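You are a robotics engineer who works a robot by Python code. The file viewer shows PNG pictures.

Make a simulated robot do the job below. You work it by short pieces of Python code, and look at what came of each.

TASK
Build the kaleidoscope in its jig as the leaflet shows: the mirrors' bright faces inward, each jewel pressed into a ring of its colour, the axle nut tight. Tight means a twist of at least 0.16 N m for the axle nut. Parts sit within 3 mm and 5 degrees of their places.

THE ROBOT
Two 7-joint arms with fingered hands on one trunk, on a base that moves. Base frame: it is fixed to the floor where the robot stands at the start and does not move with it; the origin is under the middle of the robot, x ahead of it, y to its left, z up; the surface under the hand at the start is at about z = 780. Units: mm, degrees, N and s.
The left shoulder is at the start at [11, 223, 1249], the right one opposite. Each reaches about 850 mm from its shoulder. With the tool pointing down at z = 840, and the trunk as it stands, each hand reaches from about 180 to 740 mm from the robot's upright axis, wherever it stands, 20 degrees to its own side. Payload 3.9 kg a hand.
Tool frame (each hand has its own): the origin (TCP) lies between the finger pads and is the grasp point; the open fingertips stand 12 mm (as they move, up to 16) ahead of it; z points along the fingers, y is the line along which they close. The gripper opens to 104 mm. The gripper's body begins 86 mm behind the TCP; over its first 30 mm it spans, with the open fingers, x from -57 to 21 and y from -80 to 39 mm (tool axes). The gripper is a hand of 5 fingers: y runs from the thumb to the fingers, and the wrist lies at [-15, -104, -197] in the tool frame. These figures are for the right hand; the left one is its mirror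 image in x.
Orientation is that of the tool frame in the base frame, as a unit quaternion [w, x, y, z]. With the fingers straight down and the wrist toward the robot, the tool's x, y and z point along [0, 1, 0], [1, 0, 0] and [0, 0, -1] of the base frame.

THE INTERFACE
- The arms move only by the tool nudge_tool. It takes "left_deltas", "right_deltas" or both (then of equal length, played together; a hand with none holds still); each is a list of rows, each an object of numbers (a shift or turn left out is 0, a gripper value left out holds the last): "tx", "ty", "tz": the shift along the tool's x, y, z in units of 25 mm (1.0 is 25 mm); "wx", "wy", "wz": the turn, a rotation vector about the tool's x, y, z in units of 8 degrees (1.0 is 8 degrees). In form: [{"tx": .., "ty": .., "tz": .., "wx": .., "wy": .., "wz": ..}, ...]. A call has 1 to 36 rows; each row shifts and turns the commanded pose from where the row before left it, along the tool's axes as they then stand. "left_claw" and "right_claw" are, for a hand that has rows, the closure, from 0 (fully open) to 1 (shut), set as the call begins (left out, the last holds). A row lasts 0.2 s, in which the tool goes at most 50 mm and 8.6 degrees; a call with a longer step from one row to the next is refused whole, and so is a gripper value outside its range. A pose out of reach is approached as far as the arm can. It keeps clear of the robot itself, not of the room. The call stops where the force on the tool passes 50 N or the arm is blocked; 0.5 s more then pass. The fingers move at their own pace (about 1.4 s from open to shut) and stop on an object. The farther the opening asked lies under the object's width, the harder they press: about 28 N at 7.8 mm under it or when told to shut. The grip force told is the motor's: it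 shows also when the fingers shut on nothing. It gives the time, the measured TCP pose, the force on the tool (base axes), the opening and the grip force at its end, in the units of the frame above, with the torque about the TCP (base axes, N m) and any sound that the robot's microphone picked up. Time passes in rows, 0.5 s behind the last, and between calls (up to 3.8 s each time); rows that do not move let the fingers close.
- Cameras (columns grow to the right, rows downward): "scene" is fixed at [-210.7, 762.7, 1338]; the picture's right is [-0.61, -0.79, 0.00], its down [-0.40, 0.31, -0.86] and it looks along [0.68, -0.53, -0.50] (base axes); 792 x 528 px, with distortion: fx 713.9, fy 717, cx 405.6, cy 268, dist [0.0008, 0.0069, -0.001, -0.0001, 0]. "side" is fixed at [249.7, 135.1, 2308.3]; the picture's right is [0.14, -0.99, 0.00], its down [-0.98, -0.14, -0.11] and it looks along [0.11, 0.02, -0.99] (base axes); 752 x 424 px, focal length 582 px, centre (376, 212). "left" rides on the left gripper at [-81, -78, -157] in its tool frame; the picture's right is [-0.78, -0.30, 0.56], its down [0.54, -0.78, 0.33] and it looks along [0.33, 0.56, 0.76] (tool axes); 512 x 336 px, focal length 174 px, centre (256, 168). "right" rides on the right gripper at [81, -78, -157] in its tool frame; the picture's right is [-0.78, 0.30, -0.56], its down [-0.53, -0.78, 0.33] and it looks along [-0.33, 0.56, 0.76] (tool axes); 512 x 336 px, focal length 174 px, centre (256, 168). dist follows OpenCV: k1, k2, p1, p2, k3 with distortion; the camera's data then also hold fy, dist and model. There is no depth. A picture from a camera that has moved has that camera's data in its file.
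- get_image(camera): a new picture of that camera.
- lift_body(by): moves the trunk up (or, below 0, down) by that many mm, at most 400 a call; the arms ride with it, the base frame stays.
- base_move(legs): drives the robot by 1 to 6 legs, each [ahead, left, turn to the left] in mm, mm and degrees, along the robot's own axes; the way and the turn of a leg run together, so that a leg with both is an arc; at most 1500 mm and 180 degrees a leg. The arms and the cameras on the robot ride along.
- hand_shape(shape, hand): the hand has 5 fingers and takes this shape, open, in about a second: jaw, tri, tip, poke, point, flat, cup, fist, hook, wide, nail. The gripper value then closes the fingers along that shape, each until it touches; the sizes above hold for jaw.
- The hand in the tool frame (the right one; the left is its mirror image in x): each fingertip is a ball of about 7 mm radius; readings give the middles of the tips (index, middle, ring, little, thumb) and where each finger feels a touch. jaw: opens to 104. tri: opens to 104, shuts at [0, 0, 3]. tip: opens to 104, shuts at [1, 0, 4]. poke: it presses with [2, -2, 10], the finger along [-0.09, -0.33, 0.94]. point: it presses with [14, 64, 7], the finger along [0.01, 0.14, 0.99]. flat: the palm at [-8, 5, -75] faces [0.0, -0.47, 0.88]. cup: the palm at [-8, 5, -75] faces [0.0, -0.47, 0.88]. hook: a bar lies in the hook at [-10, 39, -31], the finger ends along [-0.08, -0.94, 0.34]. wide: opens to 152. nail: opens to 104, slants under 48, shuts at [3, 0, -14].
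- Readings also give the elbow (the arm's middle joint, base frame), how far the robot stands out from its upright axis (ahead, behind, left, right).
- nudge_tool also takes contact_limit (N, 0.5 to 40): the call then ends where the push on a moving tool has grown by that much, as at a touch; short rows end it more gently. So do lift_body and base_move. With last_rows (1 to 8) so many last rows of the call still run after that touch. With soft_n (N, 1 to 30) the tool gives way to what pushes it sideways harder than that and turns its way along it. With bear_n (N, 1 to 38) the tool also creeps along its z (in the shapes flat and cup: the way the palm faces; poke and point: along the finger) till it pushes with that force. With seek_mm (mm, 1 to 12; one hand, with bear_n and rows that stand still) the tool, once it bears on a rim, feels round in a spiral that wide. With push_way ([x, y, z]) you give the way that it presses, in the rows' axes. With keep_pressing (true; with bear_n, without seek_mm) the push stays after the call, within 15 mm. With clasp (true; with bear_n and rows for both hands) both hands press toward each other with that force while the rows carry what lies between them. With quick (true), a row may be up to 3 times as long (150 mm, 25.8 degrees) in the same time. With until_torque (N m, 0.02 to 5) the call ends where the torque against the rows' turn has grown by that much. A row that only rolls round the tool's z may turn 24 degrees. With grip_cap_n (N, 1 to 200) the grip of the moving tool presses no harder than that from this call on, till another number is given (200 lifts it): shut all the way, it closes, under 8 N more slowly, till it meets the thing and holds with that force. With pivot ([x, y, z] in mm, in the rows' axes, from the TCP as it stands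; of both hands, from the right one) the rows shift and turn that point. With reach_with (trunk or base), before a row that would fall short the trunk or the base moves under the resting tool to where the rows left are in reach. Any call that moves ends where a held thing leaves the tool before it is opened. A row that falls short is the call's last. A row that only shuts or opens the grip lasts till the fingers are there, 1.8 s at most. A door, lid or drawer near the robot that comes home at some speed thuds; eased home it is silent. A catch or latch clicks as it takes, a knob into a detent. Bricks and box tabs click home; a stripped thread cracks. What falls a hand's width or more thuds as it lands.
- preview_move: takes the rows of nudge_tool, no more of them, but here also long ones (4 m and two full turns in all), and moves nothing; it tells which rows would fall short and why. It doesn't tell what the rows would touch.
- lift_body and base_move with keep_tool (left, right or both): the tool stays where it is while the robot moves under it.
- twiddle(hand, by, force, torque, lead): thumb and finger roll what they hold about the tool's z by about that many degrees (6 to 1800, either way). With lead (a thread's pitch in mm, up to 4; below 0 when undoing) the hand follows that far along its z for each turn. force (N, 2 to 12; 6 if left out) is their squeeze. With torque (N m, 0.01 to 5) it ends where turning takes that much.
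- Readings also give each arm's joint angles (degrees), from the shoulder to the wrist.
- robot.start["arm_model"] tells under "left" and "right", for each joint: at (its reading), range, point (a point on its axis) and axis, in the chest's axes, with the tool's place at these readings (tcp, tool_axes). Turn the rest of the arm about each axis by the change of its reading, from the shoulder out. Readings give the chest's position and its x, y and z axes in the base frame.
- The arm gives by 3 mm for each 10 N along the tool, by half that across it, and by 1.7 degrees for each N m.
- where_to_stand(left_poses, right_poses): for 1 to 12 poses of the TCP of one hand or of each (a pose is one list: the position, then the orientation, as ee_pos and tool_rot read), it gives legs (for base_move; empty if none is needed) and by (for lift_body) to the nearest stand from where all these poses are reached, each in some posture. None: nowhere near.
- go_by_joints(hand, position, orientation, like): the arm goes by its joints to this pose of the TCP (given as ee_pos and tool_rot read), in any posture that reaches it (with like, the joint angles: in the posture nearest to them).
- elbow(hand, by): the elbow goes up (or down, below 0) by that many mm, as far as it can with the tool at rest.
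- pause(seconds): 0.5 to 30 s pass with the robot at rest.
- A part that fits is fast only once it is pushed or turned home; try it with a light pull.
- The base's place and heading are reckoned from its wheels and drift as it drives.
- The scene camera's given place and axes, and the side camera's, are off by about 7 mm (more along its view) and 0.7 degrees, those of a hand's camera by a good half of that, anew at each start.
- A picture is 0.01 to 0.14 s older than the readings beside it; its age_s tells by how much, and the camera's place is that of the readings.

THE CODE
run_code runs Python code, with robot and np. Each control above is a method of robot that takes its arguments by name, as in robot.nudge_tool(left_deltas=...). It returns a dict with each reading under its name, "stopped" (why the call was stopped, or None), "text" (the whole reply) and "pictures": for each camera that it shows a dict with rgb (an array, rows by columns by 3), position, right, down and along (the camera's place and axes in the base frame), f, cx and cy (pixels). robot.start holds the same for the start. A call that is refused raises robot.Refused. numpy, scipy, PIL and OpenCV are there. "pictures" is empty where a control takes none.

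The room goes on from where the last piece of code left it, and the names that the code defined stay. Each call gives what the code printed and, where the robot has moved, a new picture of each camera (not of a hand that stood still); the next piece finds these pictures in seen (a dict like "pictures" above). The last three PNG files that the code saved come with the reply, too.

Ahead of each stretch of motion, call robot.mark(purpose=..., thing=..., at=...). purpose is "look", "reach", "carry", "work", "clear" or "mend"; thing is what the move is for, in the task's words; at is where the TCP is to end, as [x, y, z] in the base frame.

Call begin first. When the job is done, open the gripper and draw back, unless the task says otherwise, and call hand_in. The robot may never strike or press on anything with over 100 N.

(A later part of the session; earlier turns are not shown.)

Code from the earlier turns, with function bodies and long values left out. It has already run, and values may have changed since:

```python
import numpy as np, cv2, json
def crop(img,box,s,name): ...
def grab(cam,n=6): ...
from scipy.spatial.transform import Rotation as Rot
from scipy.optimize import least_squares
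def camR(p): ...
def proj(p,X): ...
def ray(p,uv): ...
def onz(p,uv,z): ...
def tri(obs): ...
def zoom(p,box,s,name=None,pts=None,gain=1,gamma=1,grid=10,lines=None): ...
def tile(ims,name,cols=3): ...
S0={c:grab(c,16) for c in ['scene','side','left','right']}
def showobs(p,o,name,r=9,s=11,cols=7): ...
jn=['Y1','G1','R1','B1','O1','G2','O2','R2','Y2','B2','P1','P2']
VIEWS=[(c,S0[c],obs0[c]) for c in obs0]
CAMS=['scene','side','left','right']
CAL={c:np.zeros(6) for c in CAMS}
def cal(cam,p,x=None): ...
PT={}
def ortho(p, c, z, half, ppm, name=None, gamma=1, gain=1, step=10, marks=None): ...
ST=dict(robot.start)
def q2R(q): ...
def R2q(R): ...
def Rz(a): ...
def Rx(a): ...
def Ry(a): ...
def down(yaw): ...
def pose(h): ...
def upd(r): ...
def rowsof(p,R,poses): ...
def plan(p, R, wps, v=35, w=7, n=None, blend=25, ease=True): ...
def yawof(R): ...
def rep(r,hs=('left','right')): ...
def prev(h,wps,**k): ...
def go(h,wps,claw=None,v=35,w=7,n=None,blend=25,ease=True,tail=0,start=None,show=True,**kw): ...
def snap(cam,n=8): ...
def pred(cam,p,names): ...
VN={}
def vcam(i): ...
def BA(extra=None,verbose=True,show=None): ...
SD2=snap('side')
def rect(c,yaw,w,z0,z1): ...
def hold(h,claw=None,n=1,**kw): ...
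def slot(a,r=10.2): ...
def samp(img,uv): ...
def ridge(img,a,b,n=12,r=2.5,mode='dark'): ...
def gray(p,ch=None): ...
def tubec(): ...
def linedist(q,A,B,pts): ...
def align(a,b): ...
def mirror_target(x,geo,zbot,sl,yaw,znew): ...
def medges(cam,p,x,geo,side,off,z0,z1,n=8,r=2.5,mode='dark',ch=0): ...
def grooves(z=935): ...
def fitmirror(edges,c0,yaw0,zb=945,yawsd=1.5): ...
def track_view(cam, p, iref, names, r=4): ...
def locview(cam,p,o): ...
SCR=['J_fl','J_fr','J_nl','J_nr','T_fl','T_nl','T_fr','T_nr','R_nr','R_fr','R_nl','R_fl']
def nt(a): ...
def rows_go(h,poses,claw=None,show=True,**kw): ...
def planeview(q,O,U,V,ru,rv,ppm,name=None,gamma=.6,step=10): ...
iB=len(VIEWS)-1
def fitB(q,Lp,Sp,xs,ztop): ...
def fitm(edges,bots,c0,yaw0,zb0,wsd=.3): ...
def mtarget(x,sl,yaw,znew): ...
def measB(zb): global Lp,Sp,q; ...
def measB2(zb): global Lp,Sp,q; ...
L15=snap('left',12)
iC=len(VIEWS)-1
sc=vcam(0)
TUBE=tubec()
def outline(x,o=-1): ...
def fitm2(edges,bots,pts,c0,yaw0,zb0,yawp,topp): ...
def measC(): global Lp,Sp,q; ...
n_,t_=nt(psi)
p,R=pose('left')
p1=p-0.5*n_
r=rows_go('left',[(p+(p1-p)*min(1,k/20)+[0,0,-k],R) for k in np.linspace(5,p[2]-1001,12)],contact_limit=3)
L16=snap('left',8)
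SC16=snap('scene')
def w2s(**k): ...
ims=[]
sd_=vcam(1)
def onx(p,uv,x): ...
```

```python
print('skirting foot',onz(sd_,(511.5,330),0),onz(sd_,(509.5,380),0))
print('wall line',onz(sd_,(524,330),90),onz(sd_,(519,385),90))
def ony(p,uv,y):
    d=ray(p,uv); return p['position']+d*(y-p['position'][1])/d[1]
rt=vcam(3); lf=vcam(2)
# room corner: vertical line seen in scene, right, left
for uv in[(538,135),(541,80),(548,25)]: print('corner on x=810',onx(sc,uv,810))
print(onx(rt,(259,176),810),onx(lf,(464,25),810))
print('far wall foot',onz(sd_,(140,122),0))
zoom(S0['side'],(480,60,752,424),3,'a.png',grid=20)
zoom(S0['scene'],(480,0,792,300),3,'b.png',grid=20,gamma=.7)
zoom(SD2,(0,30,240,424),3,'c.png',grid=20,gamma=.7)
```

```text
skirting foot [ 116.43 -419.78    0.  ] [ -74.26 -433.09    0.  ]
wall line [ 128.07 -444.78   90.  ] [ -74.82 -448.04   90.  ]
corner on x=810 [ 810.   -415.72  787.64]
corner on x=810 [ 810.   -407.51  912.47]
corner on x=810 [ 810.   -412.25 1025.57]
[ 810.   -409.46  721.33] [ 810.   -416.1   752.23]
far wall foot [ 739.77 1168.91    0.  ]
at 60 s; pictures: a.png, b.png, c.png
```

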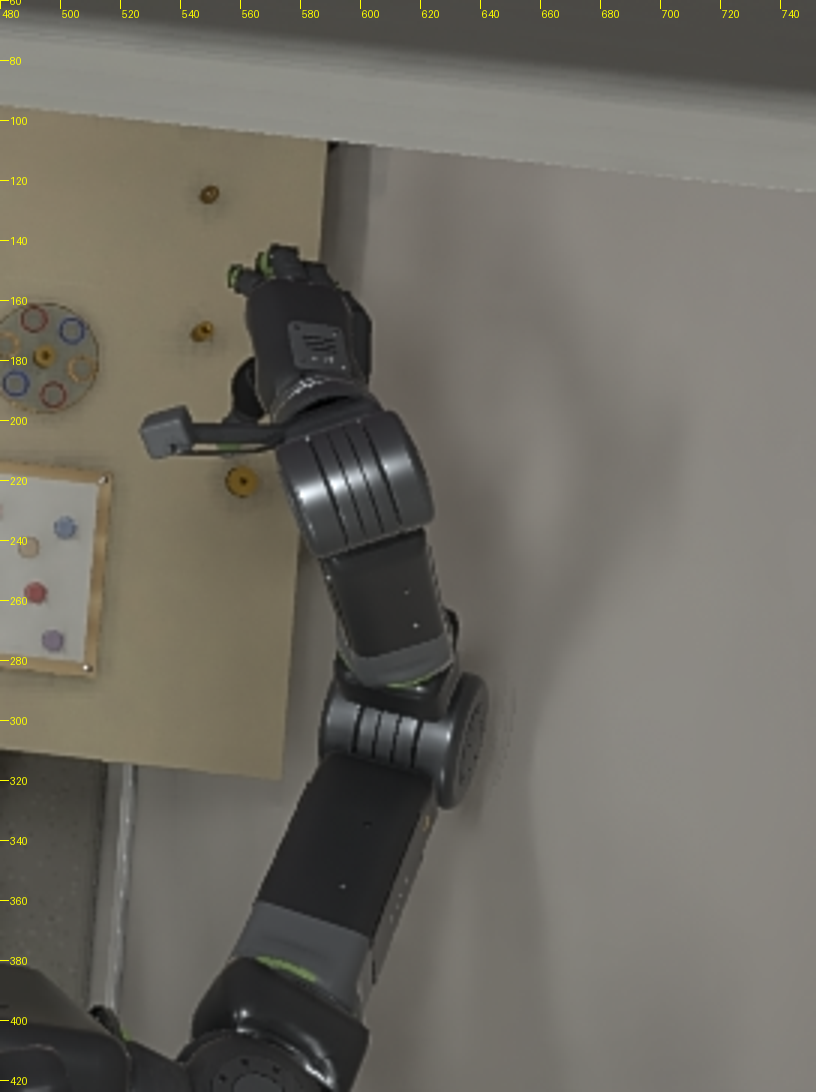

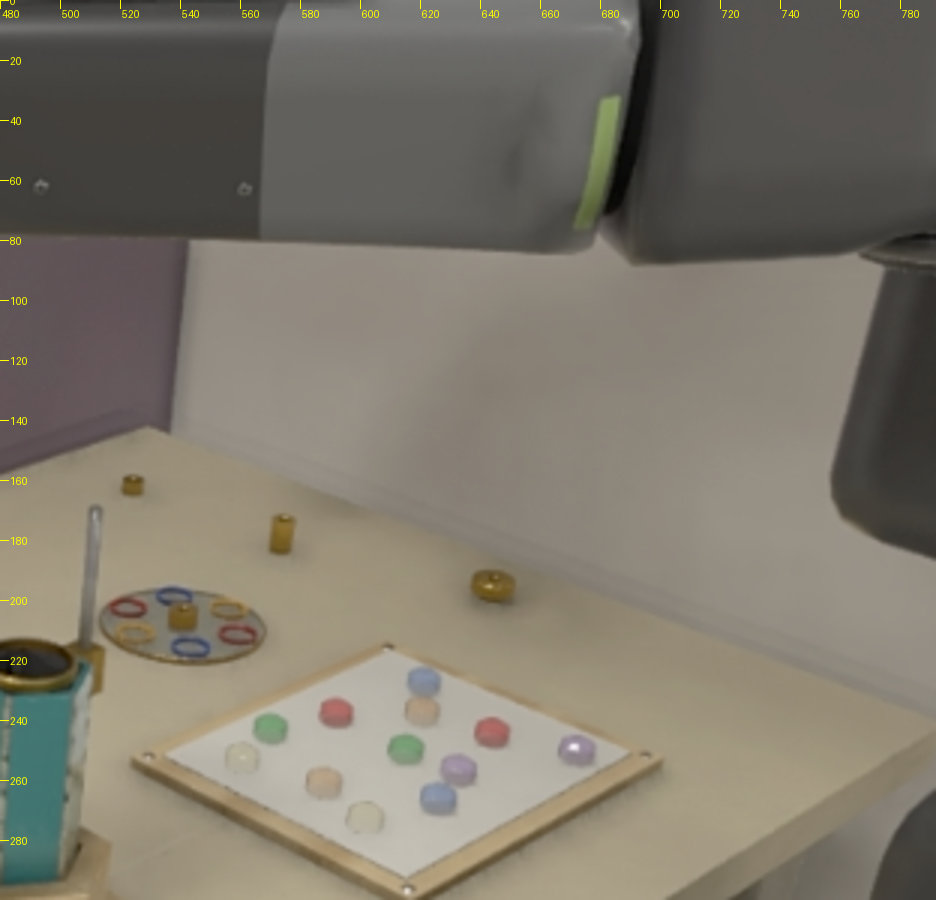

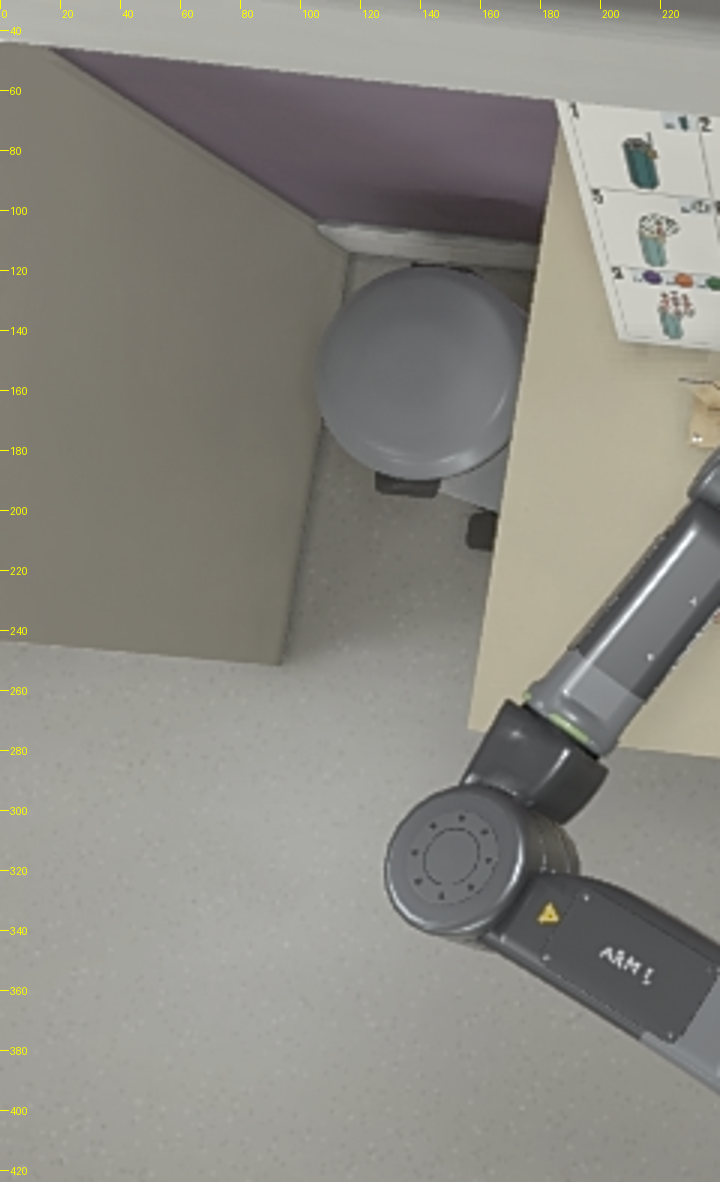

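```python
AM=robot.start['arm_model']
def FK(h,qd,chest):
    m=AM[h]; cp,cR=chest; R=np.eye(3); t=np.zeros(3); pts=[]
    for a,pt,ax,q in zip(m['at'],m['point'],m['axis'],qd):
        pt=np.array(pt); pts.append(R@pt+t); ax=np.array(ax)/np.linalg.norm(ax)
        r=Rot.from_rotvec(ax*np.radians(q-a)).as_matrix(); t=R@(pt-r@pt)+t; R=R@r
    return cp+cR@(R@np.array(m['tcp'])+t), cR@R@np.array(m['tool_axes']).T, [cp+cR@x for x in pts]
def chestnow(): return np.array(ST['chest position']),np.array(ST['chest axes']).T
print(FK('left',ST['left_joint angles'],chestnow())[0],pose('left')[0])
def IK(h,p,R,chest,q0,wq=0.02,elb=None):
    lo,hi=np.array(AM[h]['range']).T
    def res(q):
        a,b,pts=FK(h,q,chest); r=[a-p,np.degrees(Rot.from_matrix(b@R.T).as_rotvec())*3,wq*(q-q0)]
        if elb is not None: r.append([.05*(pts[3][2]-elb)])
        return np.concatenate(r)
    s=least_squares(res,np.clip(q0,lo+.1,hi-.1),bounds=(lo,hi)); a,b,pts=FK(h,s.x,chest); return s.x,np.linalg.norm(s.fun[:6]),pts[3]
def chestat(x,y,hd,dz=0): return np.array([x,y,0])+Rz(hd)@np.array([-27,1,1249+dz]),Rz(hd)
for st in [(44,198,15),(95,200,0)]:
    ch=chestat(*st); print(st); q0=np.array([55,50,-60,110,34,-80,40.])
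    for n,p,ps in [('cap',(707,51,797),10),('cap',(707,51,797),70),('capon',(355,182,948),30),('capon',(355,182,1020),10),('capon',(355,182,948),10),('sL',(589,-277,800),0),('sL',(589,-277,800),30),('sS',(714,-272,793),-20),('nut',(462,-326,793),0),('P2',(302,-177,795),30),('P2',(302,-177,795),70),('Y2',(325,-33,795),70),('ax',(355,148,1030),40),('ax',(355,148,1030),70),('ax',(355,148,1030),100),('ring',(320,148,975),70)]:
        qq,e,el=IK('right',np.array(p,float),down(ps),ch,q0); print(' ',n,ps,np.round(qq),'err %.1f'%e,np.round(el))
d=ray(sc,(767,310)); print([np.round(sc['position']+d*(y-sc['position'][1])/d[1]) for y in (200,130,60)])
```

```text
[ 353.82  172.   1000.68] [ 355.4  172.9 1001.8]
(44, 198, 15)
  cap 10 [ 46.  37. -58.  63.  37. -45.  36.] err 0.0 [ 358. -137. 1070.]
  cap 70 [ 57.  21. -28.  18.  75. -64. -82.] err 0.2 [ 399.  -52. 1095.]
  capon 30 [ 39.  41. -67. 144.  20. -97.  65.] err 2.1 [ 326. -165. 1052.]
  capon 10 [  73.   32.  -82.  144.   46. -115.  104.] err 10.0 [ 420.  -93. 1166.]
  capon 10 [  38.   32.  -69.  143.   12. -115.   81.] err 0.0 [ 329. -120. 1027.]
  sL 0 [ 31.  78. -67.  74.  72. -17.  23.] err 0.1 [ 243. -307. 1180.]
  sL 30 [  7.  55.   2.  58.  85. -55. -55.] err 0.0 [ 222. -261. 1064.]
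  sS -20 [ 43.  50. -47.  37.  54. -35.  25.] err 0.0 [ 331. -206. 1098.]
  nut 0 [  94.   96. -147.   87.   11.   -3.   85.] err 0.4 [ 173. -336. 1231.]
  P2 30 [  23.   99. -102.  118.  -72.  -25.  142.] err 0.1 [ 180. -334. 1279.]
  P2 70 [ 21.  98. -91. 107.   8.  21.  32.] err 0.0 [ 187. -332. 1276.]
  Y2 70 [ 34.  86. -94. 122.  49.  -8.  -3.] err 0.1 [ 217. -323. 1215.]
  ax 40 [ 54.  50. -55. 144.  57. -93.  54.] err 26.9 [ 357. -197. 1129.]
  ax 70 [ 53.  62. -55. 144.  69. -69.  22.] err 2.5 [ 322. -249. 1158.]
  ax 100 [ 48.  57. -47. 134.  90. -74. -18.] err 0.0 [ 326. -234. 1133.]
  ring 70 [ 48.  63. -65. 144.  58. -62.  22.] err 15.8 [ 310. -253. 1144.]
(95, 200, 0)
  cap 10 [ 50.  22. -63.  61.  35. -47.  32.] err 0.0 [ 350. -130. 1058.]
  cap 70 [ 62.   5. -30.   9.  70. -62. -87.] err 1.7 [ 404.  -40. 1114.]
  capon 30 [ 41.  28. -75. 143.  18. -99.  59.] err 0.0 [ 304. -161. 1027.]
  capon 10 [  73.   17.  -86.  144.   43. -115.  103.] err 3.2 [ 411. -101. 1158.]
  capon 10 [  42.   21.  -80.  141.   11. -115.   78.] err 0.0 [ 321. -120. 1021.]
  sL 0 [ 35.  63. -57.  74.  64. -30.  13.] err 0.0 [ 208. -307. 1121.]
  sL 30 [ 27.  50. -23.  58.  84. -54. -54.] err 0.0 [ 220. -268. 1064.]
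  sS -20 [ 51.  36. -52.  36.  48. -38.  22.] err 0.0 [ 328. -202. 1088.]
  nut 0 [ 35.  83. -80.  88.  60.  -9.  29.] err 0.1 [ 142. -345. 1204.]
  P2 30 [  46.   94. -111.  119.  -47.  -10.  108.] err 0.2 [  97. -350. 1248.]
  P2 70 [  33.   91.  -89.  108.  138.  -25. -105.] err 0.1 [ 115. -350. 1236.]
  Y2 70 [ 34.  76. -86. 121.  67. -21. -28.] err 0.1 [ 161. -336. 1170.]
  ax 40 [ 56.  33. -61. 144.  53. -98.  52.] err 21.0 [ 347. -188. 1100.]
  ax 70 [ 57.  44. -61. 143.  67. -76.  20.] err 0.0 [ 317. -239. 1123.]
  ax 100 [ 53.  40. -54. 132.  87. -80. -18.] err 0.0 [ 322. -220. 1102.]
  ring 70 [ 50.  46. -70. 144.  56. -70.  19.] err 10.7 [ 294. -246. 1101.]
[array([  -4.,  200., 1000.]), array([ 23., 130., 957.]), array([ 49.,  60., 915.])]
at 60 s; pictures: none, as the robot has not moved
```

```python
for st in [(-16,192,20,-90)]:
    ch=chestat(*st); print(st, FK('right',ST['right_joint angles'],ch)[2][1]); q0=np.array([55,60,-60,110,54,-60,20.])
    for n,p,ps in [('cap',(707,51,797),10),('cap',(707,51,797),60),('capon',(355,182,948),60),('capon',(355,182,1020),60),('capon',(355,182,1020),20),('capon',(355,182,948),20),('sL',(589,-277,800),0),('sL',(589,-277,800),30),('sS',(714,-272,793),-20),('sS',(714,-272,793),0),('nut',(462,-326,793),0),('P2',(302,-177,795),30),('P2',(302,-177,795),90),('Y2',(325,-33,795),90),('ax',(355,148,1030),70),('ax',(355,148,1030),100),('ring',(320,148,975),90),('ring',(320,148,975),120)]:
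        qq,e,el=IK('right',np.array(p,float),down(ps),ch,q0); print(' ',n,ps,np.round(qq),'err %.1f'%e,np.round(el))
    for n,p,ps in [('w2',(352,502,793),0),('ax',(355,148,1030),-40),('ax',(355,148,1030),-80)]:
        qq,e,el=IK('left',np.array(p,float),down(ps),ch,q0); print(' L',n,ps,np.round(qq),'err %.1f'%e,np.round(el))
```

```text
(-16, 192, 20, -90) [  70.37  -13.13 1159.6 ]
  cap 10 [ 57.  42. -59.  61.  48. -52.  31.] err 0.0 [ 347. -134. 1030.]
  cap 60 [ 62.  32. -41.  28.  83. -63. -61.] err 0.1 [ 369.  -76. 1040.]
  capon 60 [ 59.  58. -59. 138.  62. -73.  35.] err 0.0 [ 318. -210. 1073.]
  capon 60 [ 71.  57. -54. 137.  75. -81.  36.] err 0.0 [ 337. -197. 1107.]
  capon 20 [  74.   42.  -58.  141.   59. -112.   82.] err 0.0 [ 373. -123. 1098.]
  capon 20 [  57.   43.  -59.  143.   41. -109.   77.] err 0.0 [ 347. -136. 1031.]
  sL 0 [ 40.  86. -67.  75.  84. -27.  15.] err 0.0 [ 213. -307. 1132.]
  sL 30 [ 16.  76. -26.  58. 111. -47. -50.] err 0.0 [ 218. -295. 1079.]
  sS -20 [ 55.  56. -53.  34.  61. -43.  20.] err 0.0 [ 319. -201. 1056.]
  sS 0 [ 58.  51. -41.  19.  77. -44. -25.] err 0.1 [ 334. -180. 1058.]
  nut 0 [ 11. 106. -68.  92.  66.   2.  46.] err 0.1 [ 174. -316. 1230.]
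  P2 30 [  62.  120. -116.  126.   49.   -6.   21.] err 0.0 [  43. -334. 1222.]
  P2 90 [  87.  113. -121.  109.  124.  -55.  -98.] err 0.0 [  68. -341. 1155.]
  Y2 90 [ 47.  95. -85. 122. 113. -32. -69.] err 0.1 [ 177. -323. 1167.]
  ax 70 [ 69.  65. -50. 135.  87. -76.  18.] err 0.0 [ 307. -236. 1117.]
  ax 100 [ 64.  60. -45. 124. 104. -81. -18.] err 0.0 [ 320. -217. 1096.]
  ring 90 [ 59.  67. -52. 137.  91. -68.  -5.] err 0.0 [ 292. -247. 1097.]
  ring 120 [ 56.  58. -47. 126. 106. -81. -38.] err 0.0 [ 316. -211. 1068.]
 L w2 0 [ 43.  48. -63. 112.  35. -62.  42.] err 0.0 [ -8. 680. 995.]
 L ax -40 [ 80.   0. -69. 105.  61. -85.  39.] err 0.0 [ 228.  500. 1110.]
 L ax -80 [ 77.  -1. -63.  93.  85. -80. -12.] err 0.0 [ 227.  496. 1096.]
at 60 s; pictures: none, as the robot has not moved
```

```python
p,R=pose('left')
robot.mark(purpose='clear',thing='third mirror',at=[p[0]+10,p[1]+22,1050])
poses=[(p,R)]*3+plan(p,R,[(p+[2,4,20],R),((p[0]+10,p[1]+22,1050),Rz(12)@R)],v=22,w=6)
r=rows_go('left',poses,claw=0.91); print(r['text'][-300:])
L17=snap('left',12); SC17=snap('scene')
q=locview('left',L17,track_view('left',L17,iC,SCR))
ortho(q,TUBE,946,30,14,'a.png',gamma=.6,gain=1.5,step=5,marks=grooves())
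zoom(SC17,(450,160,540,245),9,'b.png',gamma=.6,lines=[proj(sc,[(a[0],a[1],946.3) for a in g]) for g in grooves()])
```

```text
err [-0.5 -0.9  0.2]
t 63.1 stopped: None {"left joints allow a turn about the tool's z of": [160.0, -170.0]}
  left [ 364.9  194.  1050.2] yaw -82.1 z [0.016, -0.093, -0.996] F [0.0, -0.7, -0.6] M [0.01, 0.04, -0.01] open 9.2 grip 0.1 
    q [100.4, 69.7, -104.5, 117.4, 120.4, -51.0, -47.0] elbow [142.6, 523.8, 1267.4]
 joints allow a turn about the tool's z of: [160.0, -170.0]
trunk travel left (down, up): [-364.0, 28.0]
robot x, y, heading: [-0.4, -2.7, -0.0]
stands out: [575.0, 324.0, 595.0, 441.0]
chest position: [-26.8, 0.9, 1247.7]
chest axes: [[1.0, 0.0, -0.0047], [0.0, 1.0, -0.0007], [0.0047, 0.0007, 1.0]]
view 6 [-0.04 -0.47  0.34 -0.08  0.01  0.04] cost 2.8
at 63 s; pictures: scene, left, side, a.png, b.png
```

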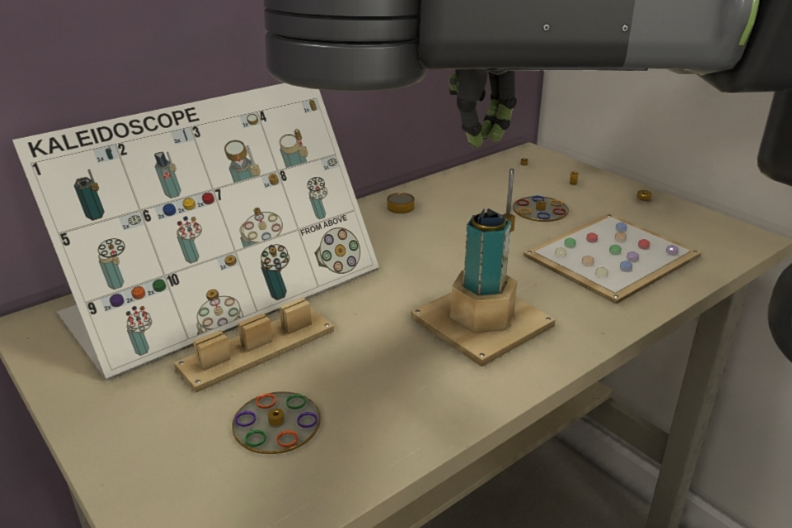

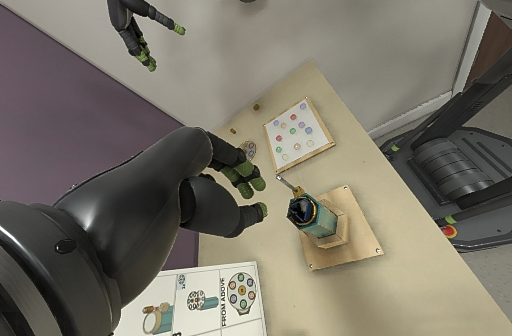

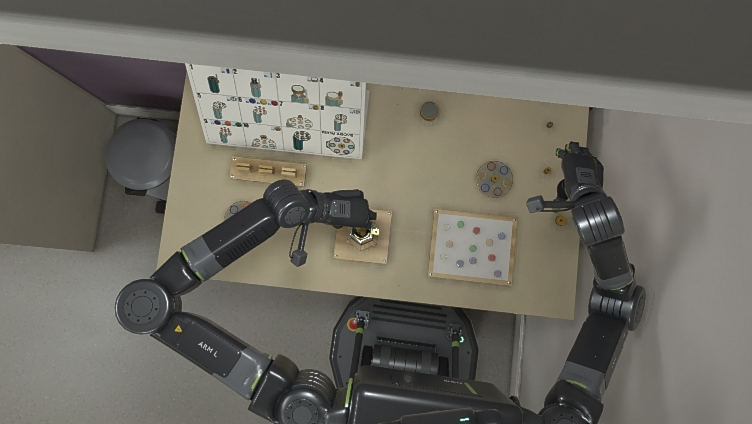

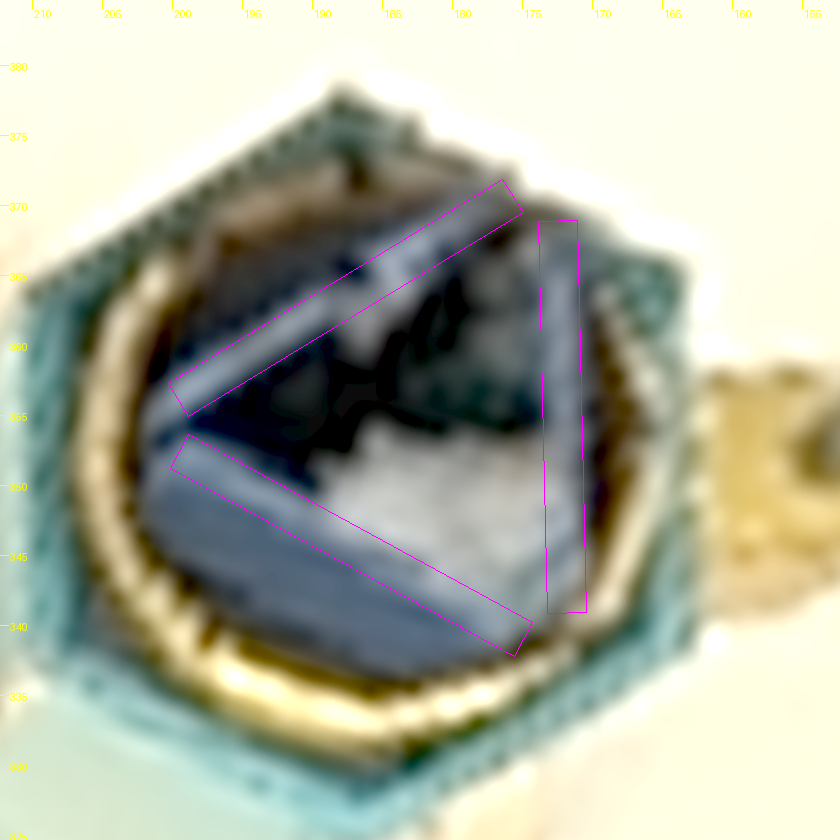

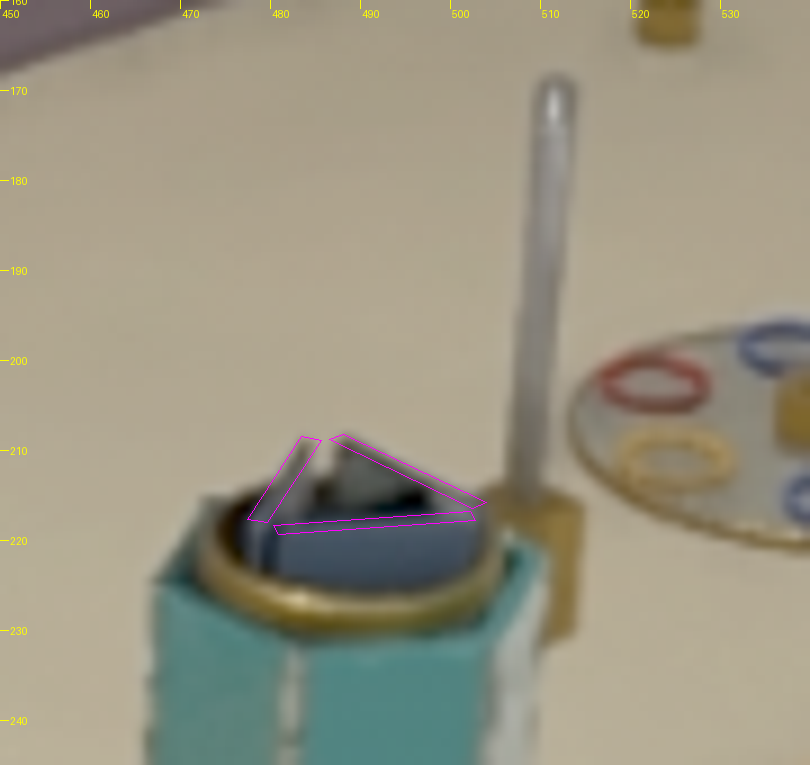

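```python
robot.mark(purpose='reach',thing='lens cap',at=[707,51,798])
r=upd(robot.base_move(legs=[[18,197,20]])); rep(r); print(r['robot x, y, heading'],r['stands out'],r['chest position'])
assert r['stopped'] is None
r=upd(robot.lift_body(by=-90)); rep(r); print(r['robot x, y, heading'],r['stands out'],r['chest position'],r['chest axes'])
R1=snap('right',16); L18=snap('left',10); SC18=snap('scene'); SD18=snap('side')
o=pred('right',R1,SCR+['axle','cap','w1','sL','sS','nut']); print({k:(float(a),float(b)) for k,(a,b) in o.items()})
o2=pred('left',L18,SCR+['axle','cap','w1','w2']); print({k:(float(a),float(b)) for k,(a,b) in o2.items()})
showobs(R1,o,'a.png',r=12,s=9,cols=6); showobs(L18,o2,'b.png',r=12,s=9,cols=6)
```

```text
t 65.2 stopped: None {}
  left [ 259.3  509.6 1049.4] yaw -62.0 z [0.05, -0.078, -0.996] F [0.0, 0.9, 0.9] M [-0.01, 0.0, -0.02] open 9.2 grip 0.0 
    q [100.6, 69.7, -104.5, 117.6, 119.9, -51.0, -46.6] elbow [-65.7, 740.1, 1270.1]
  right [ 524.9  175.6 1137.7] yaw 20.0 z [-0.003, -0.0, -1.0] F [0.1, 0.4, 0.0] M [0.0, 0.01, 0.0] open 103.6 grip 0.0 
    q [55.9, 27.5, -23.0, 110.7, 35.5, -114.5, 32.4] elbow [358.2, -56.4, 1099.3]
[-15.3, 202.7, 20.0] [575.0, 323.0, 597.0, 440.0] [-42.5, 193.0, 1249.9]
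t 66.9 stopped: None {}
  left [259.1 506.7 960.4] yaw -62.1 z [0.048, -0.077, -0.996] F [-0.5, -0.1, 0.0] M [-0.01, -0.01, -0.01] open 9.2 grip 0.0 
    q [61.3, 68.9, -54.7, 120.6, 107.7, -65.3, -37.8] elbow [-61.7, 739.3, 1098.4]
  right [ 524.5  172.5 1047.2] yaw 20.0 z [-0.003, -0.0, -1.0] F [0.4, -0.4, 0.2] M [-0.02, 0.01, 0.01] open 103.6 grip 0.1 
    q [59.2, 29.7, -24.1, 113.5, 38.5, -115.5, 35.4] elbow [373.1, -60.7, 1013.8]
[-15.2, 202.7, 20.0] [575.0, 382.0, 599.0, 453.0] [-29.9, 196.6, 1158.3] [[0.9384, 0.3417, -0.0522], [-0.3422, 0.9396, -0.0006], [0.0488, 0.0184, 0.9986]]
{'J_fl': (115.8, 235.2), 'J_fr': (166.3, 282.0), 'J_nl': (16.8, 312.4), 'T_fl': (216.8, 311.6), 'R_nr': (99.5, 169.7), 'R_fr': (124.1, 156.9), 'R_nl': (17.2, 89.0), 'R_fl': (50.6, 82.0), 'cap': (268.2, 204.3), 'w1': (283.2, 304.2), 'sL': (321.8, 322.9), 'sS': (329.7, 277.4)}
{'J_fl': (258.9, 125.6), 'J_fr': (263.9, 93.3), 'J_nl': (301.1, 110.9), 'J_nr': (302.2, 75.2), 'T_fl': (263.6, 70.4), 'T_nl': (310.1, 44.3), 'T_fr': (269.5, 35.4), 'T_nr': (310.3, 7.2), 'R_nr': (238.5, 164.7), 'R_fr': (226.7, 167.0), 'R_nl': (225.0, 235.8), 'R_fl': (212.0, 234.5), 'axle': (233.2, 20.9), 'cap': (208.9, 105.3), 'w1': (246.2, 57.3), 'w2': (265.9, 218.2)}
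at 67 s; pictures: scene, right, left, side, a.png, b.png
```

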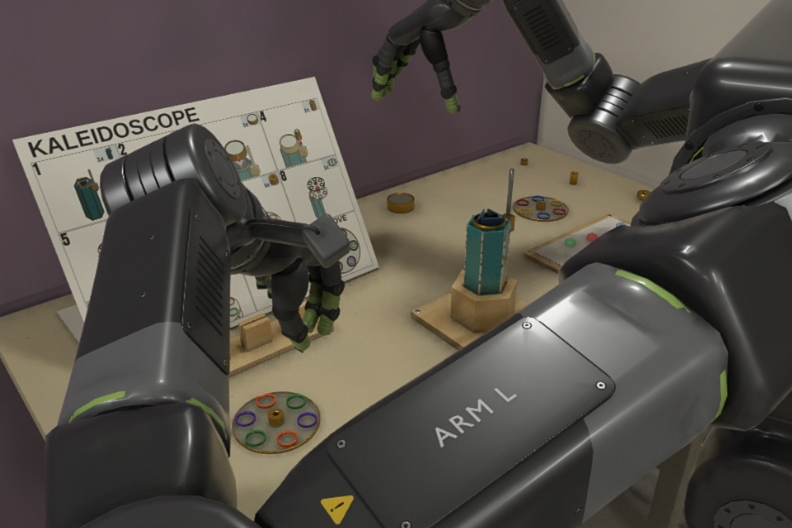

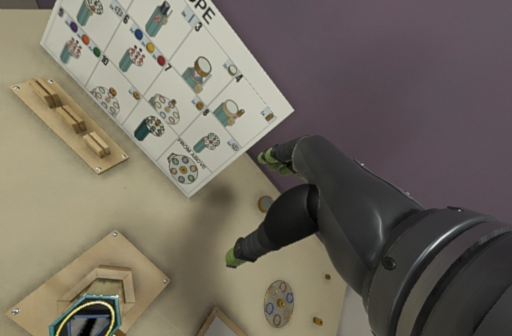

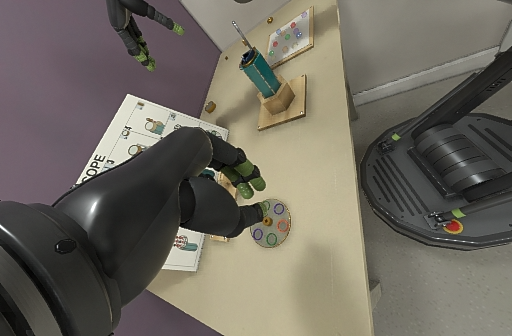

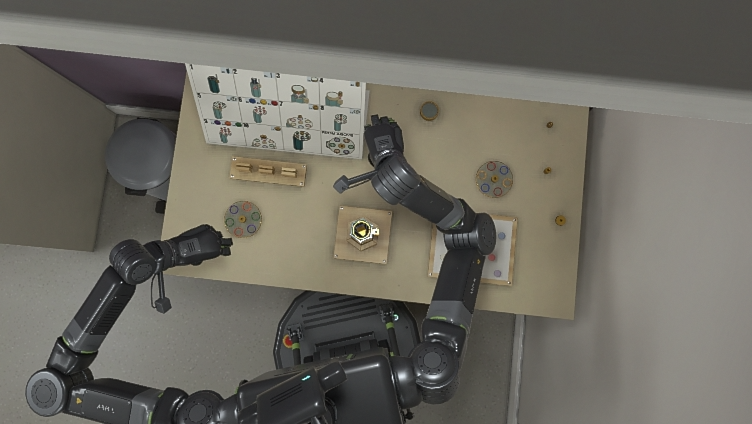

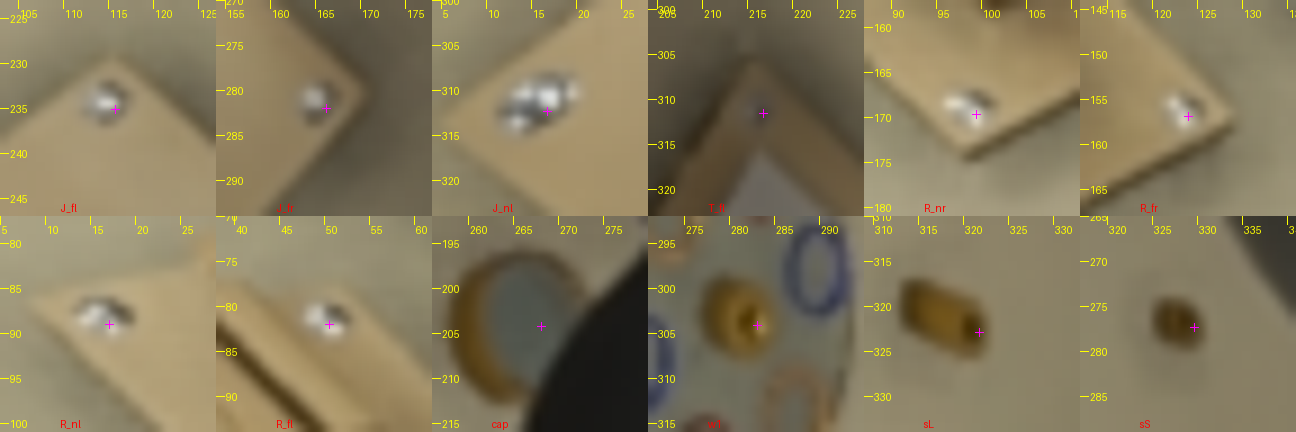

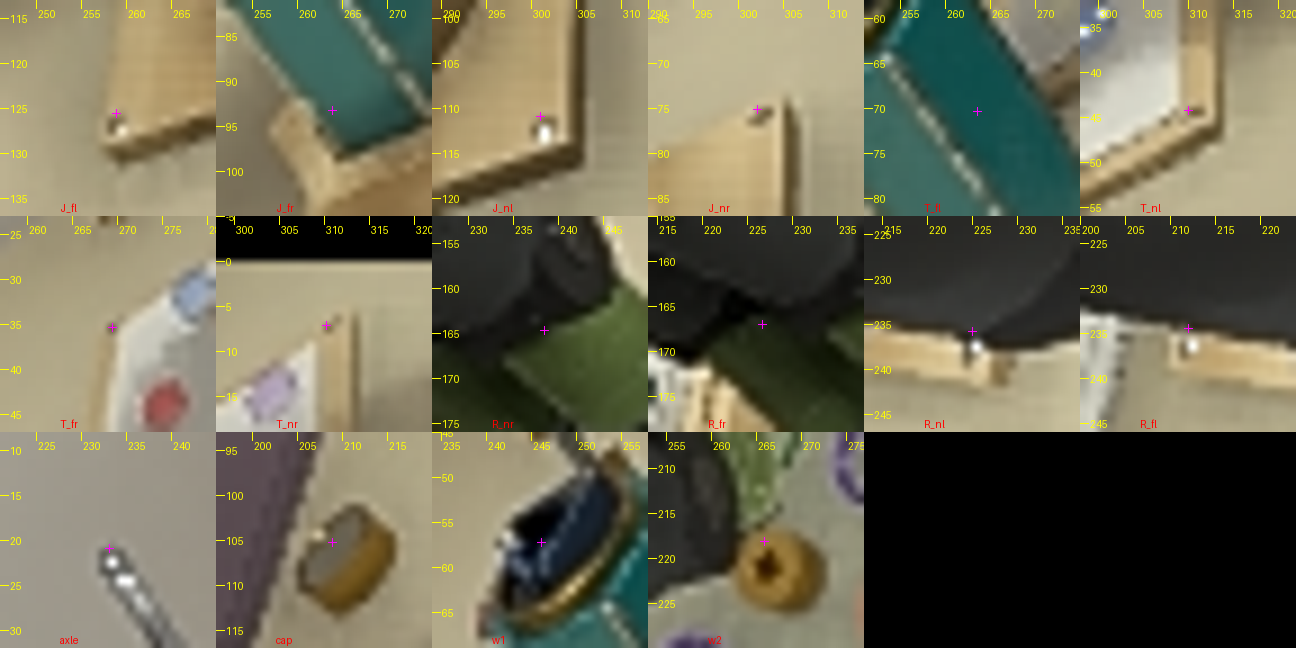

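```python
for c,p,o in VIEWS: p['pre']=True
DR=np.zeros(3)
_cal0=cal
def cal(cam,p,x=None,dr=None):
    q=_cal0(cam,p,x)
    if p.get('pre') or cam in('scene','side'):
        dr=DR if dr is None else dr; A=Rz(dr[2]); c0=np.array([-15,200,0.])
        q['position']=c0+A@(q['position']-c0)+[dr[0],dr[1],0]
        for k in('right','down','along'): q[k]=A@q[k]
    return q
def BA(extra=None,verbose=True,show=None):
    global DR
    names=sorted({n for c,p,o in VIEWS for n in o if sum(n in o2 for _,_,o2 in VIEWS)>=2})
    X0=[PT[n] if n in PT else tri([(cal(c,p),o[n]) for c,p,o in VIEWS if n in o])[0] for n in names]
    hv=[i for i,(c,p,o) in enumerate(VIEWS) if c in('left','right')]; k0=27+6*len(hv)
    def res(x,detail=False):
        cx={c:x[6*i:6*i+6] for i,c in enumerate(CAMS)}; dr=x[24:27]; X=dict(zip(names,x[k0:].reshape(-1,3))); r=[];D=[]
        vn={i:x[27+6*j:33+6*j] for j,i in enumerate(hv)}
        for vi,(c,p,o) in enumerate(VIEWS):
            ns=[n for n in o if n in X]
            if not ns: continue
            e=proj(cal(c,p,cx[c]+vn.get(vi,0),dr),[X[n] for n in ns])-np.array([o[n] for n in ns]); r.append(e.ravel()/0.25)
            if detail: D+= [(vi,c,n,np.round(ee,2)) for n,ee in zip(ns,e)]
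        for c in CAMS:
            s=np.array([4,4,7,.4,.4,.4])*(1 if c in('scene','side') else .6); r.append(cx[c]/s)
        r.append(dr/np.array([8,8,.6]))
        for i in hv: r.append(vn[i]/np.array([.5,.5,.5,.1,.1,.1]))
        for g in (['J_fl','J_fr','J_nl','J_nr'],['T_fl','T_fr','T_nl','T_nr'],['R_fl','R_nl','R_nr','R_fr'],jn,['H%d'%i for i in range(6)]):
            z=np.array([X[n][2] for n in g if n in X]); r.append((z-z.mean())/0.2)
        for f in EXTRA: r.append(np.atleast_1d(np.array(f(X,cx,vn),float)).ravel())
        return D if detail else np.concatenate(r)
    x0=np.r_[np.concatenate([CAL[c] for c in CAMS]),DR,np.concatenate([VN.get(i,np.zeros(6)) for i in hv]),np.ravel(X0)]
    s=least_squares(res,x0,loss='soft_l1',f_scale=2,max_nfev=25)
    for i,c in enumerate(CAMS): CAL[c]=s.x[6*i:6*i+6]
    DR=s.x[24:27]
    for j,i in enumerate(hv): VN[i]=s.x[27+6*j:33+6*j]
    PT.update(zip(names,s.x[k0:].reshape(-1,3)))
    C=np.linalg.inv(s.jac.T@s.jac); sd=np.sqrt(np.diag(C))
    if verbose:
        for i,c in enumerate(CAMS): print(c,np.round(CAL[c],2),np.round(sd[6*i:6*i+6],2))
        print('drift',DR,sd[24:27])
        for i in hv[-4:]: print(' view',i,VIEWS[i][0],VN[i])
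        for i,n in enumerate(names):
            if show is None or n in show: print(n,np.round(PT[n],1),np.round(sd[k0+3*i:k0+3+3*i],1))
    D=res(s.x,True); print('rms',np.sqrt(np.mean([d[3]**2 for d in D]))); print([d for d in D if np.abs(d[3]).max()>.7])
EXTRA=[]
VIEWS.append(('right',R1,{'J_fl':(114.7,234.4),'J_fr':(165.3,281.1),'J_nl':(15.9,311.3),'R_nr':(98.7,168.8),'R_fr':(123.5,156.1),'R_nl':(16.5,88.1),'R_fl':(50.1,81.3),'w1':(282.3,303.5),'sL':(320.9,322.3)})); iR1=len(VIEWS)-1
VIEWS.append(('left',L18,{'J_fl':(259.2,127.2),'J_nl':(301.5,112.4),'J_nr':(302.6,76.0),'T_nl':(310.7,44.6),'axle':(233.3,21.9),'w2':(266.2,220.9),'R_nl':(225.2,237.6)}))
BA(show=['axle','cap','J_fl','J_nr','w1','sL','sS','nut','w2'])
sc=vcam(0); sd_=vcam(1); TUBE=tubec(); print(TUBE)
p,R=pose('right'); ft=p+np.array(ST['right_fingertips'])@R.T
zoom(R1,(215,135,305,280),7,'a.png',pts=proj(vcam(iR1),ft),gamma=.7)
zoom(SC18,(355,40,480,125),9,'b.png',pts=proj(sc,ft),gamma=.7)
cp=PT['cap']
prev('right',[((cp[0]-25,cp[1]+15,850),down(8)),((cp[0],cp[1],798),down(5)),((cp[0],cp[1],850),down(5)),((450,170,1030),down(40)),((*TUBE,1020),down(50)),((*TUBE,948),down(50))])
prev('right',[((*PT['sS'][:2],793),down(-20))])
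```

```text
scene [ 4.1  -0.8  -6.32  0.16 -0.14  0.13] [1.7  2.15 1.93 0.08 0.1  0.08]
side [ 0.26 -3.48 -6.75 -0.14 -0.07 -0.37] [2.62 3.13 3.05 0.12 0.1  0.11]
left [ 0.93  2.7   6.91  0.29 -0.22  0.25] [1.29 0.88 1.65 0.08 0.08 0.1 ]
right [-1.07 -0.93 -4.97  0.15 -0.14 -0.02] [1.46 1.35 2.06 0.14 0.13 0.12]
drift [-0.69  4.27 -0.09] [1.03 1.18 0.1 ]
 view 9 left [ 0.35  0.19  0.22  0.11 -0.11 -0.03]
 view 10 left [-0.26  0.18 -0.22  0.02  0.   -0.01]
 view 11 right [-0.14 -0.21 -0.21 -0.    0.03 -0.04]
 view 12 left [-0.11 -0.31  0.08  0.    0.06 -0.04]
J_fl [415.5 250.4 793.8] [1.1 1.  2.3]
J_nr [292.8 121.8 793.8] [1.2 1.1 2.3]
axle [354.6 151.5 997.2] [1.1 1.1 2.2]
cap [706.8  54.9 800.7] [1.7 1.6 2.5]
nut [ 460.7 -323.2  795.7] [2.2 2.  2.5]
sL [ 587.5 -274.1  805.7] [2.1 2.  2.6]
sS [ 713.  -268.8  794.4] [2.3 2.2 2.7]
w1 [ 547.9 -139.4  796.4] [1.8 1.7 2.5]
w2 [351.9 506.  795. ] [1.  0.9 2.3]
rms 0.13784271289020872
[(7, 'left', 'H5', array([ 0.05, -0.86]))]
[354.07 186.12]
every row is in reach
right fingertips at the last pose, as now bent (base frame): [[386.0, 234.0, 945.0], [399.0, 224.0, 944.0], [412.0, 213.0, 948.0], [423.0, 202.0, 967.0], [315.0, 140.0, 946.0]]
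every row is in reach
right fingertips at the last pose, as now bent (base frame): [[769.0, -283.0, 791.0], [764.0, -300.0, 789.0], [759.0, -316.0, 793.0], [752.0, -329.0, 812.0], [657.0, -249.0, 791.0]]
at 67 s; pictures: scene, side, a.png, b.png
```

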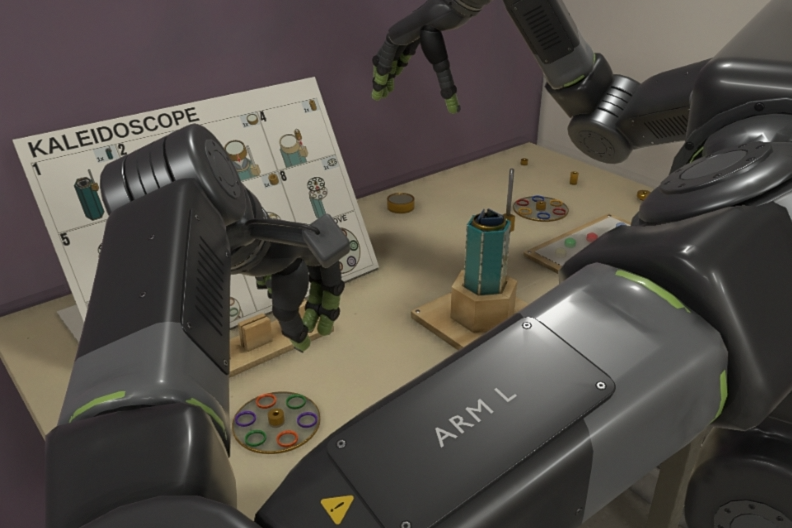

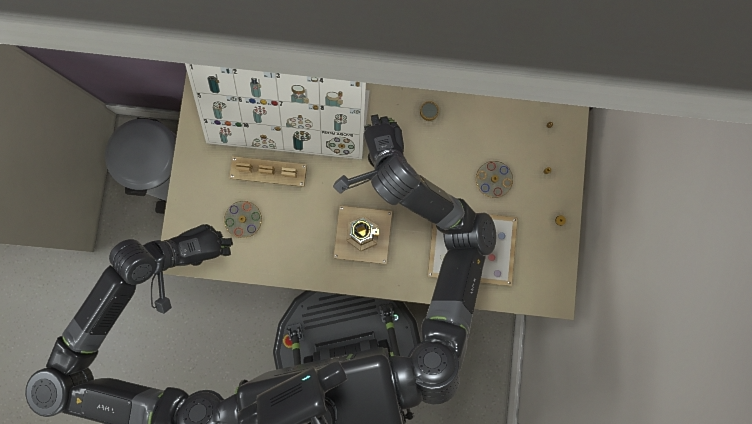

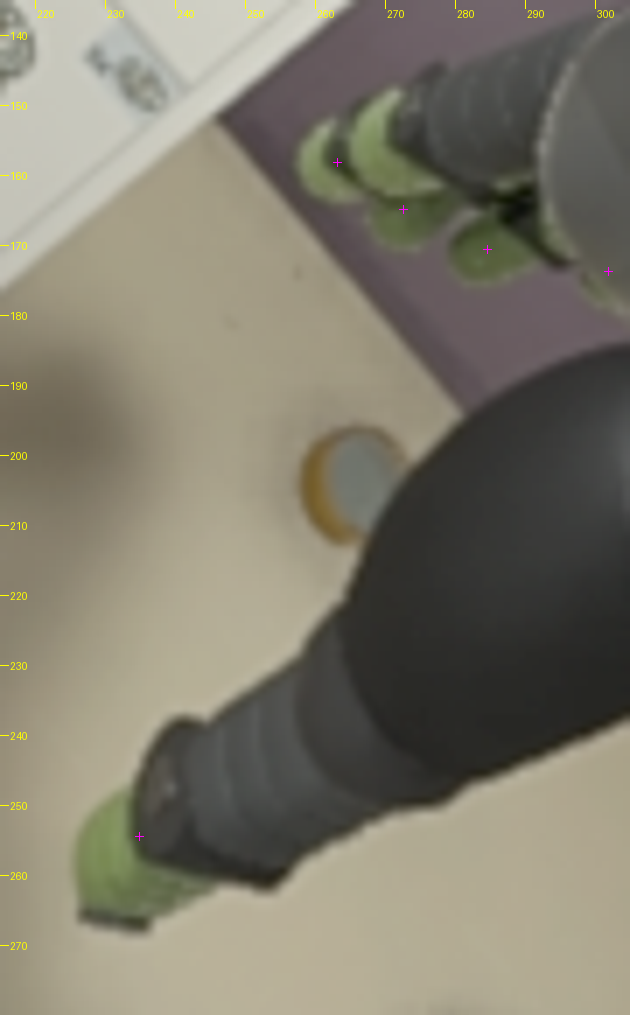

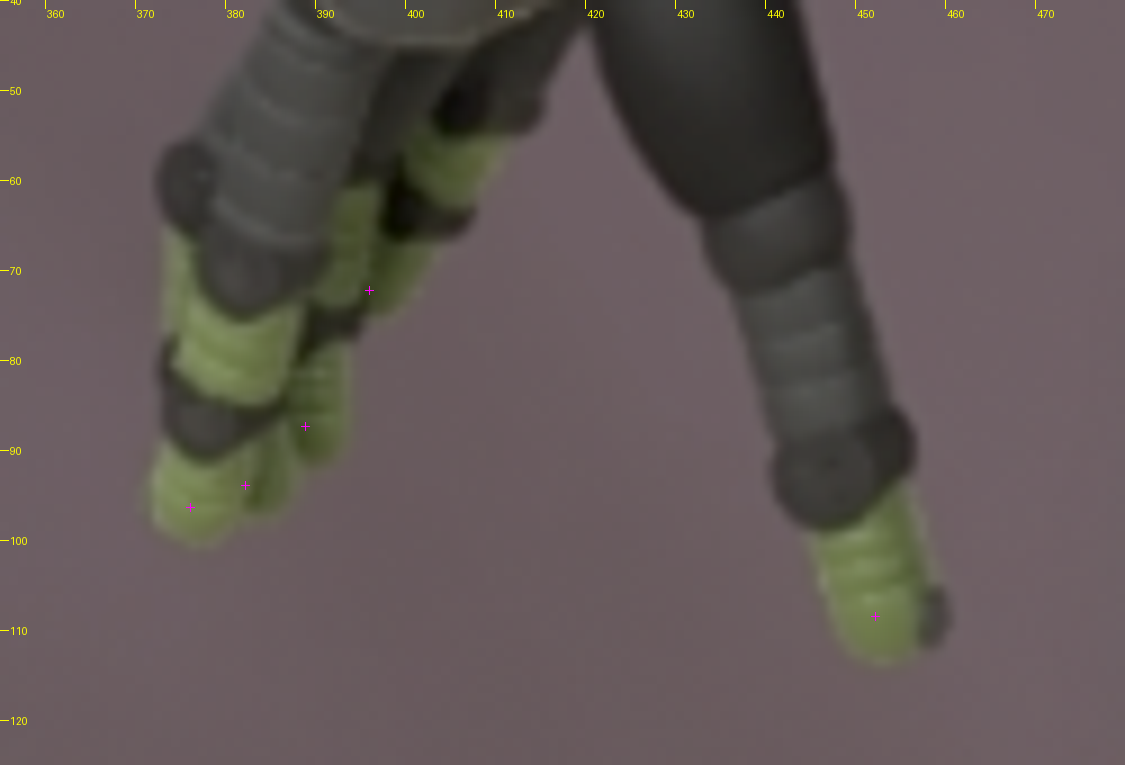

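```python
r=upd(robot.hand_shape(shape='tri',hand='right'))
cp=PT['cap']
r=go('right',[((cp[0]-25,cp[1]+12,880),down(8)),((cp[0],cp[1],828),down(5))],claw=0.33,v=36); print(r['right_fingertips'],r['stands out'])
R2=snap('right',20); SC19=snap('scene')
q=cal('right',R2); p,R=pose('right'); ft=p+np.array(ST['right_fingertips'])@R.T
def circ(c,r,z,n=40): 
    a=np.linspace(0,2*np.pi,n); return np.c_[c[0]+r*np.cos(a),c[1]+r*np.sin(a),np.full(n,z)]
zoom(R2,(190,150,300,260),9,'a.png',pts=proj(q,ft),gamma=.7,lines=[proj(q,circ(cp,24,cp[2])),proj(q,circ(cp,24,783.7))])
zoom(SC19,(360,140,450,225),10,'b.png',pts=proj(sc,ft),gamma=.7,lines=[proj(sc,circ(cp,24,cp[2])),proj(sc,circ(cp,24,783.7))])
print(pred('right',R2,SCR+['axle','cap','w1','sL','sS','nut']))
```

```text
rows 11 err [-0.63  0.35  2.  ] rot err [-0.23 -0.25  0.11]
t 71.3 stopped: None {"right joints allow a turn about the tool's z of": [80.0, -70.0]}
  right [706.2  55.2 830. ] yaw 5.1 z [0.004, -0.004, -1.0] F [-0.4, -0.5, 0.4] M [0.01, -0.02, 0.04] open 68.8 grip 0.0 
    q [47.6, 36.2, -28.3, 71.2, 29.9, -68.6, 26.3] elbow [339.5, -105.7, 978.6]
[[9.4, 40.8, 4.4], [-9.0, 41.8, 4.3], [-25.6, -7.4, -54.4], [-35.6, -8.2, -61.3], [-0.2, -42.5, 3.2]] [698.0, 382.0, 598.0, 484.0]
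{'cap': (np.float64(242.1), np.float64(203.8)), 'sS': (np.float64(376.8), np.float64(297.2))}
at 71 s; pictures: scene, right, side, a.png, b.png
```

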